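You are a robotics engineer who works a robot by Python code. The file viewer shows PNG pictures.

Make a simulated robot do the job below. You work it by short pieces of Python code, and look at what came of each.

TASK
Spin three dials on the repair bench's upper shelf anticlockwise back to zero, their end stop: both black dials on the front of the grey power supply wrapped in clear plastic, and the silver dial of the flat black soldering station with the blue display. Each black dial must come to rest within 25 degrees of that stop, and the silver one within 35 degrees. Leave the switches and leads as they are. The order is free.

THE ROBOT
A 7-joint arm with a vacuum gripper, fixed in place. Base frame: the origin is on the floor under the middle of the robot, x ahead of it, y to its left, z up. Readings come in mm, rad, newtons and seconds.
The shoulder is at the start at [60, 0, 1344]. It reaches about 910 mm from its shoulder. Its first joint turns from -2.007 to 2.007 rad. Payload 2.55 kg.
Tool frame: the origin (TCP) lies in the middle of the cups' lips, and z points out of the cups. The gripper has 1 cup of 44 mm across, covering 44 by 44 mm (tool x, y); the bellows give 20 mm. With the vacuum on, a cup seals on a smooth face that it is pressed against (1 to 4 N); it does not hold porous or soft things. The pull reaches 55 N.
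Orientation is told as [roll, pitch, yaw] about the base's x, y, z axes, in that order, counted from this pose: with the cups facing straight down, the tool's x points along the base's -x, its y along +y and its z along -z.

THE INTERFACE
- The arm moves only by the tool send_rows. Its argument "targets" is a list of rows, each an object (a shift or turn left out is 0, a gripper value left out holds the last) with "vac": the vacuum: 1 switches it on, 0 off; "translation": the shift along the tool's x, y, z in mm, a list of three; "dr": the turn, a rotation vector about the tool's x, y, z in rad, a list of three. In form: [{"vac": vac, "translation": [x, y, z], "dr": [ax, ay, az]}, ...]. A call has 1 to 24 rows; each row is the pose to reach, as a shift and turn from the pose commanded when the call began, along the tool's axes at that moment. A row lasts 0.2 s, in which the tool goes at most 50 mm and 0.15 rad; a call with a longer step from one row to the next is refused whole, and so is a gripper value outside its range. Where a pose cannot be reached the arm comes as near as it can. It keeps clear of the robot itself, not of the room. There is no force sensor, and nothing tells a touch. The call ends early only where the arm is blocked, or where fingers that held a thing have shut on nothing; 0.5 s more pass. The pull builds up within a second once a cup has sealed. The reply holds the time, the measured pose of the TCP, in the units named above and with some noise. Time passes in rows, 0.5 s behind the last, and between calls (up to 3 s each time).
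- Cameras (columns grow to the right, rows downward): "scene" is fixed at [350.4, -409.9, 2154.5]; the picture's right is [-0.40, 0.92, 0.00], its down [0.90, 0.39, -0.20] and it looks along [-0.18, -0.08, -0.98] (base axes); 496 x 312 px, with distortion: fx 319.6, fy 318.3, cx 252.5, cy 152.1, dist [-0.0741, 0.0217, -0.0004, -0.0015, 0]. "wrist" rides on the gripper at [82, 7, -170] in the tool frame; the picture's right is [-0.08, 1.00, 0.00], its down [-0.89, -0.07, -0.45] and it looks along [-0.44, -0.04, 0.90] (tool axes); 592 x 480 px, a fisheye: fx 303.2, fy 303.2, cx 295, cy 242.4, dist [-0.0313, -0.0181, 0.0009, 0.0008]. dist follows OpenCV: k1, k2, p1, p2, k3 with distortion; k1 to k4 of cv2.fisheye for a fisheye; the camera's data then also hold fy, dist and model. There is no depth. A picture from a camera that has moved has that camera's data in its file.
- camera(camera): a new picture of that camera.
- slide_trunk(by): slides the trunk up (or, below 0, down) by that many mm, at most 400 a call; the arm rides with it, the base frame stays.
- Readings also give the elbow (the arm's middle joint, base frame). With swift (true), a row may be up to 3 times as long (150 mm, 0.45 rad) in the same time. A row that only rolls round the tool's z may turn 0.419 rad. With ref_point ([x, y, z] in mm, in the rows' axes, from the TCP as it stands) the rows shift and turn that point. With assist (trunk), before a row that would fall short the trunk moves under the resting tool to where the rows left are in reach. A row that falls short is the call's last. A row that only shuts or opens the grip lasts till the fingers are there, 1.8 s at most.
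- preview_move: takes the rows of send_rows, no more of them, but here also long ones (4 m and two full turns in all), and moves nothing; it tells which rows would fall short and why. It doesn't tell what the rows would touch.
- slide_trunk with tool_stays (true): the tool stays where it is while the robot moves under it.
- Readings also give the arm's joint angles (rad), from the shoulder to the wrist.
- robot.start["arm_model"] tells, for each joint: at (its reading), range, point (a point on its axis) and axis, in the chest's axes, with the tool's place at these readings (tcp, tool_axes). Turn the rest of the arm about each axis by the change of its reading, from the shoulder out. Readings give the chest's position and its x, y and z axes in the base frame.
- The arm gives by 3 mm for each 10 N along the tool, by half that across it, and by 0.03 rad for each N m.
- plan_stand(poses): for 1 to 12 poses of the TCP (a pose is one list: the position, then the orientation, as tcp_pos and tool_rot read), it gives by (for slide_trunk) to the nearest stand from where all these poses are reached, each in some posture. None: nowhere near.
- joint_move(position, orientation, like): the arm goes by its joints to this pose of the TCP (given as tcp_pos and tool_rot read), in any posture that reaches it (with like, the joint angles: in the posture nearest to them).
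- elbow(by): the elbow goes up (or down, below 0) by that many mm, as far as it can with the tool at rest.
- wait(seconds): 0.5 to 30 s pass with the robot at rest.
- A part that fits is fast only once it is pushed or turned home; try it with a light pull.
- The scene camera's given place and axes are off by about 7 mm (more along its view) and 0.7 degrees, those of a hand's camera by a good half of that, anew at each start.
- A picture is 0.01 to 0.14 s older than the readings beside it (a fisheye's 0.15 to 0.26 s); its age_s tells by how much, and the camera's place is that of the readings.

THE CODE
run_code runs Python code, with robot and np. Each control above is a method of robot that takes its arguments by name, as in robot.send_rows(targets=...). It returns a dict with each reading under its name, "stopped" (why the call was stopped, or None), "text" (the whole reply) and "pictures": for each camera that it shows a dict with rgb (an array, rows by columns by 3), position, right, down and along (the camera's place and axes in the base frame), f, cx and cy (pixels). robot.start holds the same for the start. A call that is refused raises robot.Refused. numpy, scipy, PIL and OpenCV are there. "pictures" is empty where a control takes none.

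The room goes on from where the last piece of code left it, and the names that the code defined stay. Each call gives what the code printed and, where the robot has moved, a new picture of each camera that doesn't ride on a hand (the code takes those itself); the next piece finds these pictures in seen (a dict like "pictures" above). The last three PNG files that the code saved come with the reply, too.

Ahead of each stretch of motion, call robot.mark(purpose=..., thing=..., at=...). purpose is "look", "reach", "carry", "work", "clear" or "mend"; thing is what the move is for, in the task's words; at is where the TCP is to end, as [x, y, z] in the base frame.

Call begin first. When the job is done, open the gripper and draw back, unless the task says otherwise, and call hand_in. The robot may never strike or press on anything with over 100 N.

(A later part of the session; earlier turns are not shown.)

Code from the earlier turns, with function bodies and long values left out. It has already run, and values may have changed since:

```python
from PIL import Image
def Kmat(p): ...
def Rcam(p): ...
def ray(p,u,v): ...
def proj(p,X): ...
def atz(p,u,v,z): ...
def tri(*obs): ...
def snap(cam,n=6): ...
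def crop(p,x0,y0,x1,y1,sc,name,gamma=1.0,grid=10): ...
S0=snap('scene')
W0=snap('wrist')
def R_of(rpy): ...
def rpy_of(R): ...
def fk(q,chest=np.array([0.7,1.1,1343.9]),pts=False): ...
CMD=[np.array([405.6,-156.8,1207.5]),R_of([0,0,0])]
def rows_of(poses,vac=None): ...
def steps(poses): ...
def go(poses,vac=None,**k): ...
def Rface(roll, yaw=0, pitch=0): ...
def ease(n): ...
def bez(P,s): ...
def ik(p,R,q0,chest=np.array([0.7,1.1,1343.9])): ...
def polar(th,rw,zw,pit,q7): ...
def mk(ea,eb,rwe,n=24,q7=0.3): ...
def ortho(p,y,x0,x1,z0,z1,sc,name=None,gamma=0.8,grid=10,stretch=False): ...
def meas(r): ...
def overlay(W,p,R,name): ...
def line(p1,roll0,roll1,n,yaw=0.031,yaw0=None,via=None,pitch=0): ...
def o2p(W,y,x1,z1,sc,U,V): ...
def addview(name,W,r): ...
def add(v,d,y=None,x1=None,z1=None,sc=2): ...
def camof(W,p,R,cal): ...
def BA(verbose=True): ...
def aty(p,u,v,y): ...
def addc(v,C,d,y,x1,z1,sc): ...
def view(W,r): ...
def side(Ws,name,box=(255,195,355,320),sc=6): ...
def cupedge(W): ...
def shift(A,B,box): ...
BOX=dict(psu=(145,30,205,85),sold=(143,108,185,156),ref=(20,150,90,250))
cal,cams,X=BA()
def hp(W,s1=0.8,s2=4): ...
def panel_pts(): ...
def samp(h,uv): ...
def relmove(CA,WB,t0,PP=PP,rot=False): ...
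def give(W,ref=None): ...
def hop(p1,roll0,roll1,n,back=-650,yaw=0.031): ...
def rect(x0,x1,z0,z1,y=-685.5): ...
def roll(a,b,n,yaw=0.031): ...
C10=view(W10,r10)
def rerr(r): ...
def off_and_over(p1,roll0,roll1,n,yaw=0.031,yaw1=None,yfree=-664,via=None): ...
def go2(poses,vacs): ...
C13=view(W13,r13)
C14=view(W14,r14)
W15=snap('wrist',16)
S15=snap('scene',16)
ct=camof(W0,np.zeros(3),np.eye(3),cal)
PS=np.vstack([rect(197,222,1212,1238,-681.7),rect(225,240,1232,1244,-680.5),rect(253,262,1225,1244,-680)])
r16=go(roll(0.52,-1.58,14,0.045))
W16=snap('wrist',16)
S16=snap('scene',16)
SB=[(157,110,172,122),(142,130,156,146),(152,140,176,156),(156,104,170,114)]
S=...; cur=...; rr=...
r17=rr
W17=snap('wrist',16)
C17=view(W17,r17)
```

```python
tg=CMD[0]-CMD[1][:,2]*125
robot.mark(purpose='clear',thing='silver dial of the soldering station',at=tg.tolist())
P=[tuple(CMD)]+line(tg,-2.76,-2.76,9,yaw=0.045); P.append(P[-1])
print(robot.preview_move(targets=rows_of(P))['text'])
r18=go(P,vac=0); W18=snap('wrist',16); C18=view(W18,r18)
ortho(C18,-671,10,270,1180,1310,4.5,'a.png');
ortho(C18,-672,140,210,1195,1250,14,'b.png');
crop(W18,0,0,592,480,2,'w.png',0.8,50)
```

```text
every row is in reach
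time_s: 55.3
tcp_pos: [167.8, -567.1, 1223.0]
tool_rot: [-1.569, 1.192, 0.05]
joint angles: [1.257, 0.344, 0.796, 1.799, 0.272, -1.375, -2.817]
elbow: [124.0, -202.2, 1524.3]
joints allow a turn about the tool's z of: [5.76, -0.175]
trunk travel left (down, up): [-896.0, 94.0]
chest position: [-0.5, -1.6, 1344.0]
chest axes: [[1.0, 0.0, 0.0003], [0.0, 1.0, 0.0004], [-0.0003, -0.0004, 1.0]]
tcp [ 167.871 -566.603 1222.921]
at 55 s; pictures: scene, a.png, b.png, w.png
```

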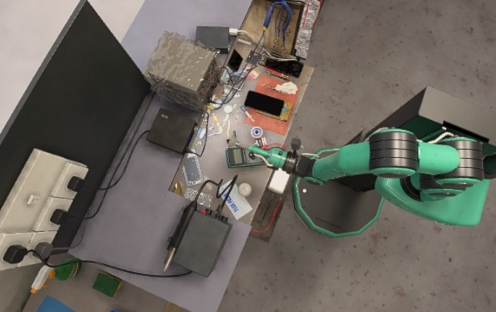

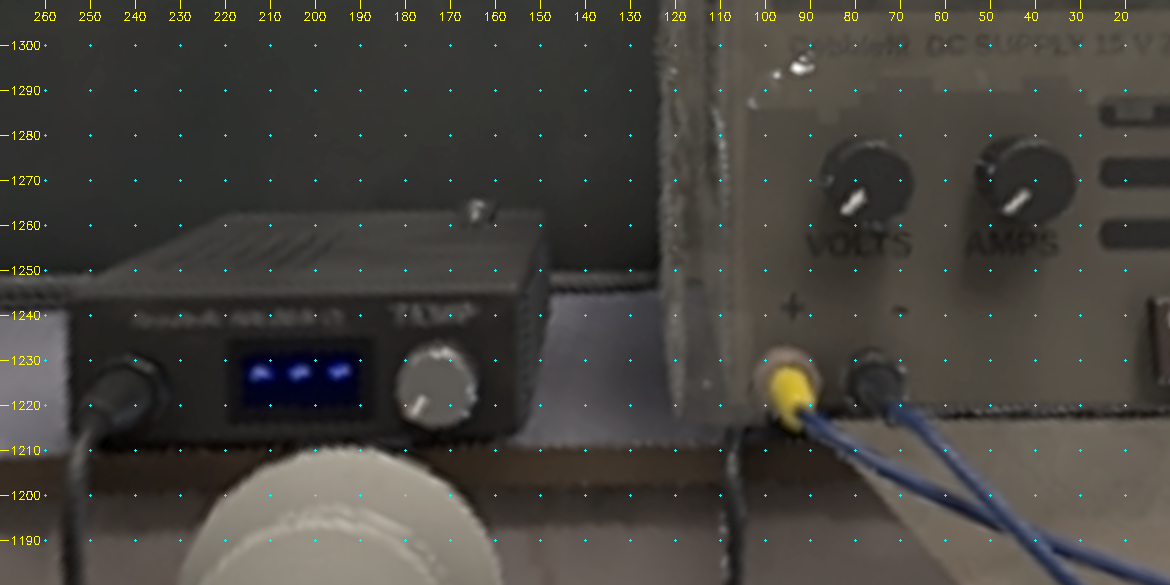

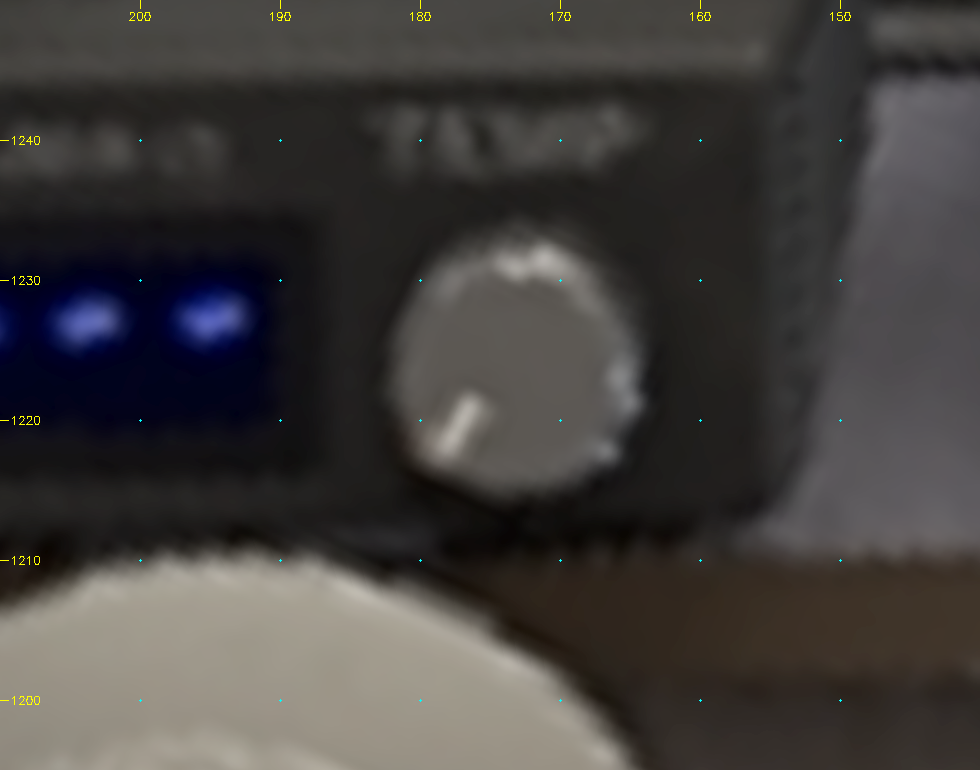

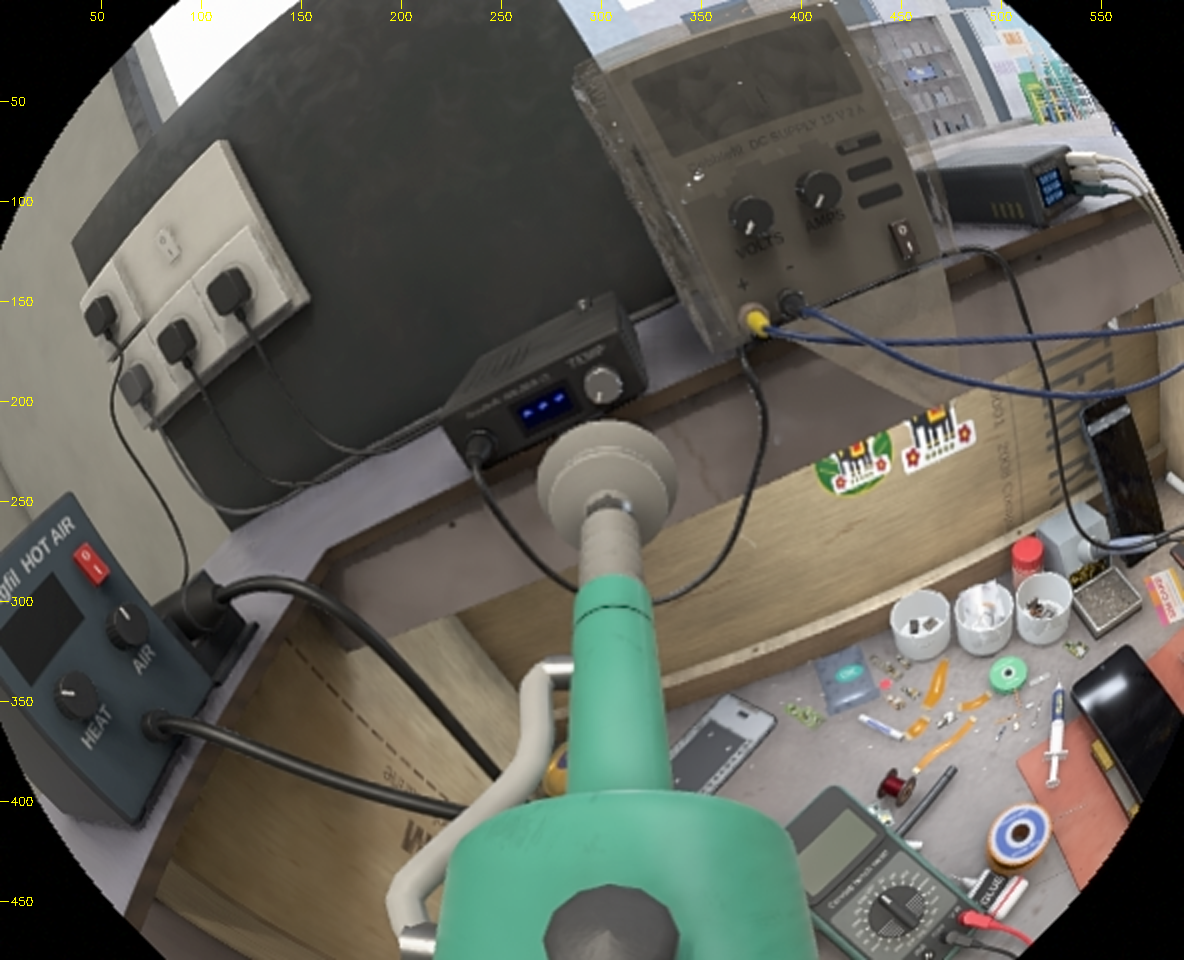

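```python
def pointer(C,c,y,rad):
    g=C['rgb'].astype(float).mean(2); uv=proj(C,[c[0],y,c[1]])[0]
    U,V=np.meshgrid(np.arange(int(uv[0])-16,int(uv[0])+17),np.arange(int(uv[1])-16,int(uv[1])+17))
    Q=np.array([aty(C,u,v,y) for u,v in zip(U.ravel(),V.ravel())])[:,[0,2]]-c; I=g[V.ravel(),U.ravel()]
    m=np.hypot(*Q.T)<rad; w=np.clip(I-np.median(I[m])-8,0,None)*m*(Q[:,0]>-1)*(Q[:,1]<1)
    mu=(Q*w[:,None]).sum(0)/w.sum(); D=Q-mu; ev,evec=np.linalg.eigh((D*w[:,None]).T@D); d=evec[:,1]*np.sign(evec[:,1]@mu)
    return round(np.degrees(np.arctan2(*mu))),round(np.degrees(np.arctan2(*d)))
print('silver',pointer(C18,np.array([173.4,1223.3]),-672,9))
print('volts',pointer(C18,np.array([76.2,1268.8]),-671,9.5),'amps',pointer(C18,np.array([40.2,1269.0]),-671,9.5))
SF=snap('scene',16)
for k,b in BOX.items(): print(k,shift(S0['rgb'],SF['rgb'],b))
side([S0,SF],'c.png',(120,0,320,290),3)
Image.fromarray(np.hstack([ortho(C,-680,-15,20,1210,1250,12,gamma=0.6,grid=0) for C in (cams['3'],C10,C13,C17)])).save('a.png')
```

```text
silver (135, 145)
volts (133, 137) amps (136, 132)
psu (0.994, array([-0.027, -0.011], dtype=float32))
sold (0.977, array([-0.204, -0.063], dtype=float32))
ref (1.0, array([0.009, 0.002], dtype=float32))
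at 55 s; pictures: c.png, a.png
```

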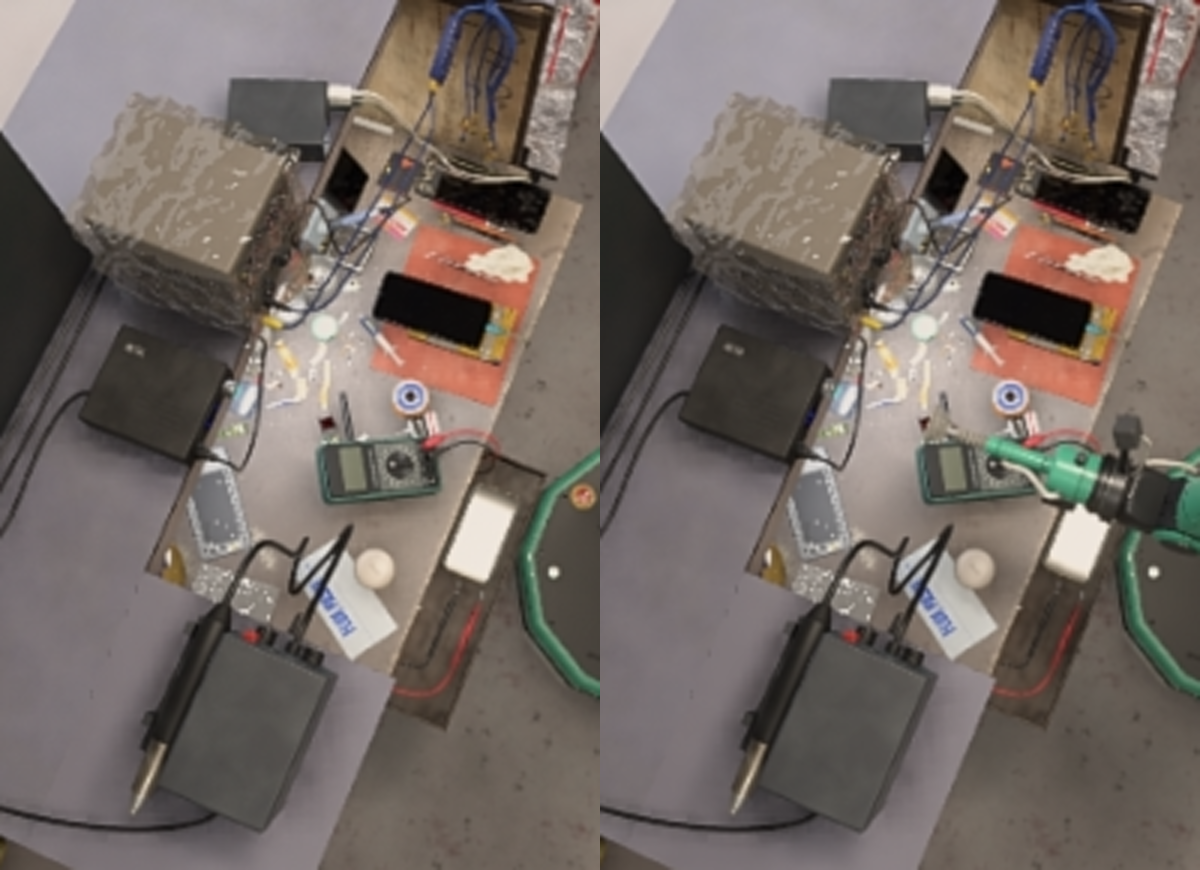

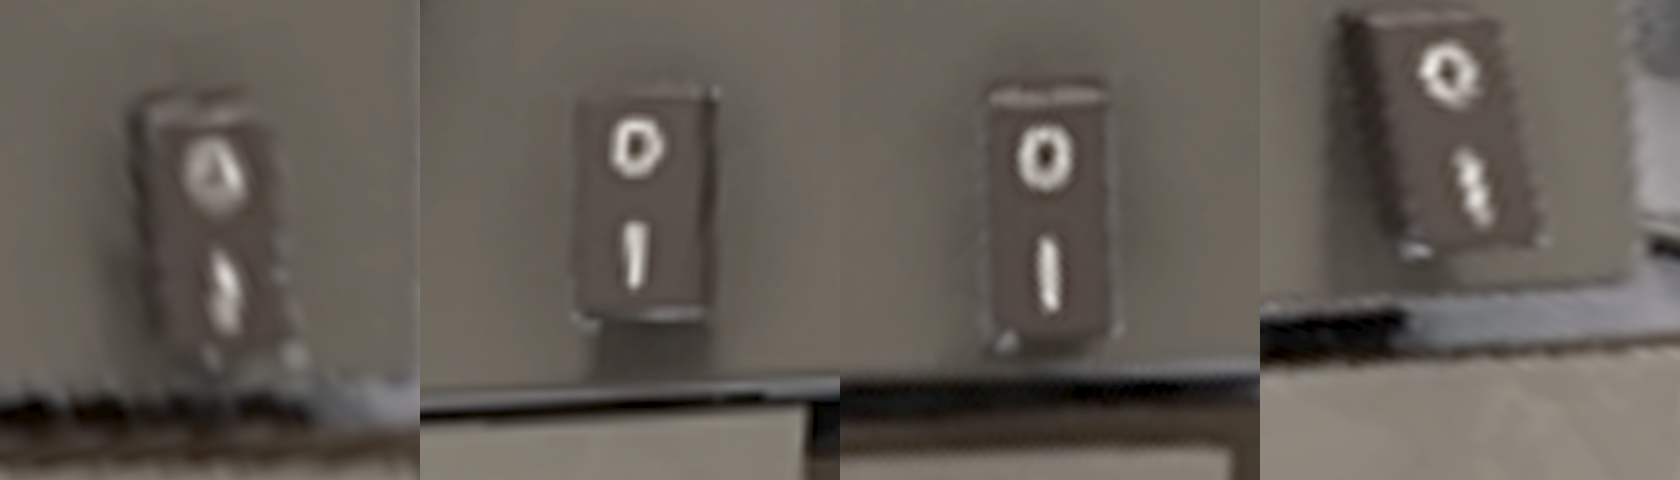

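Request:
hand_in()

```text
Handed in.
```

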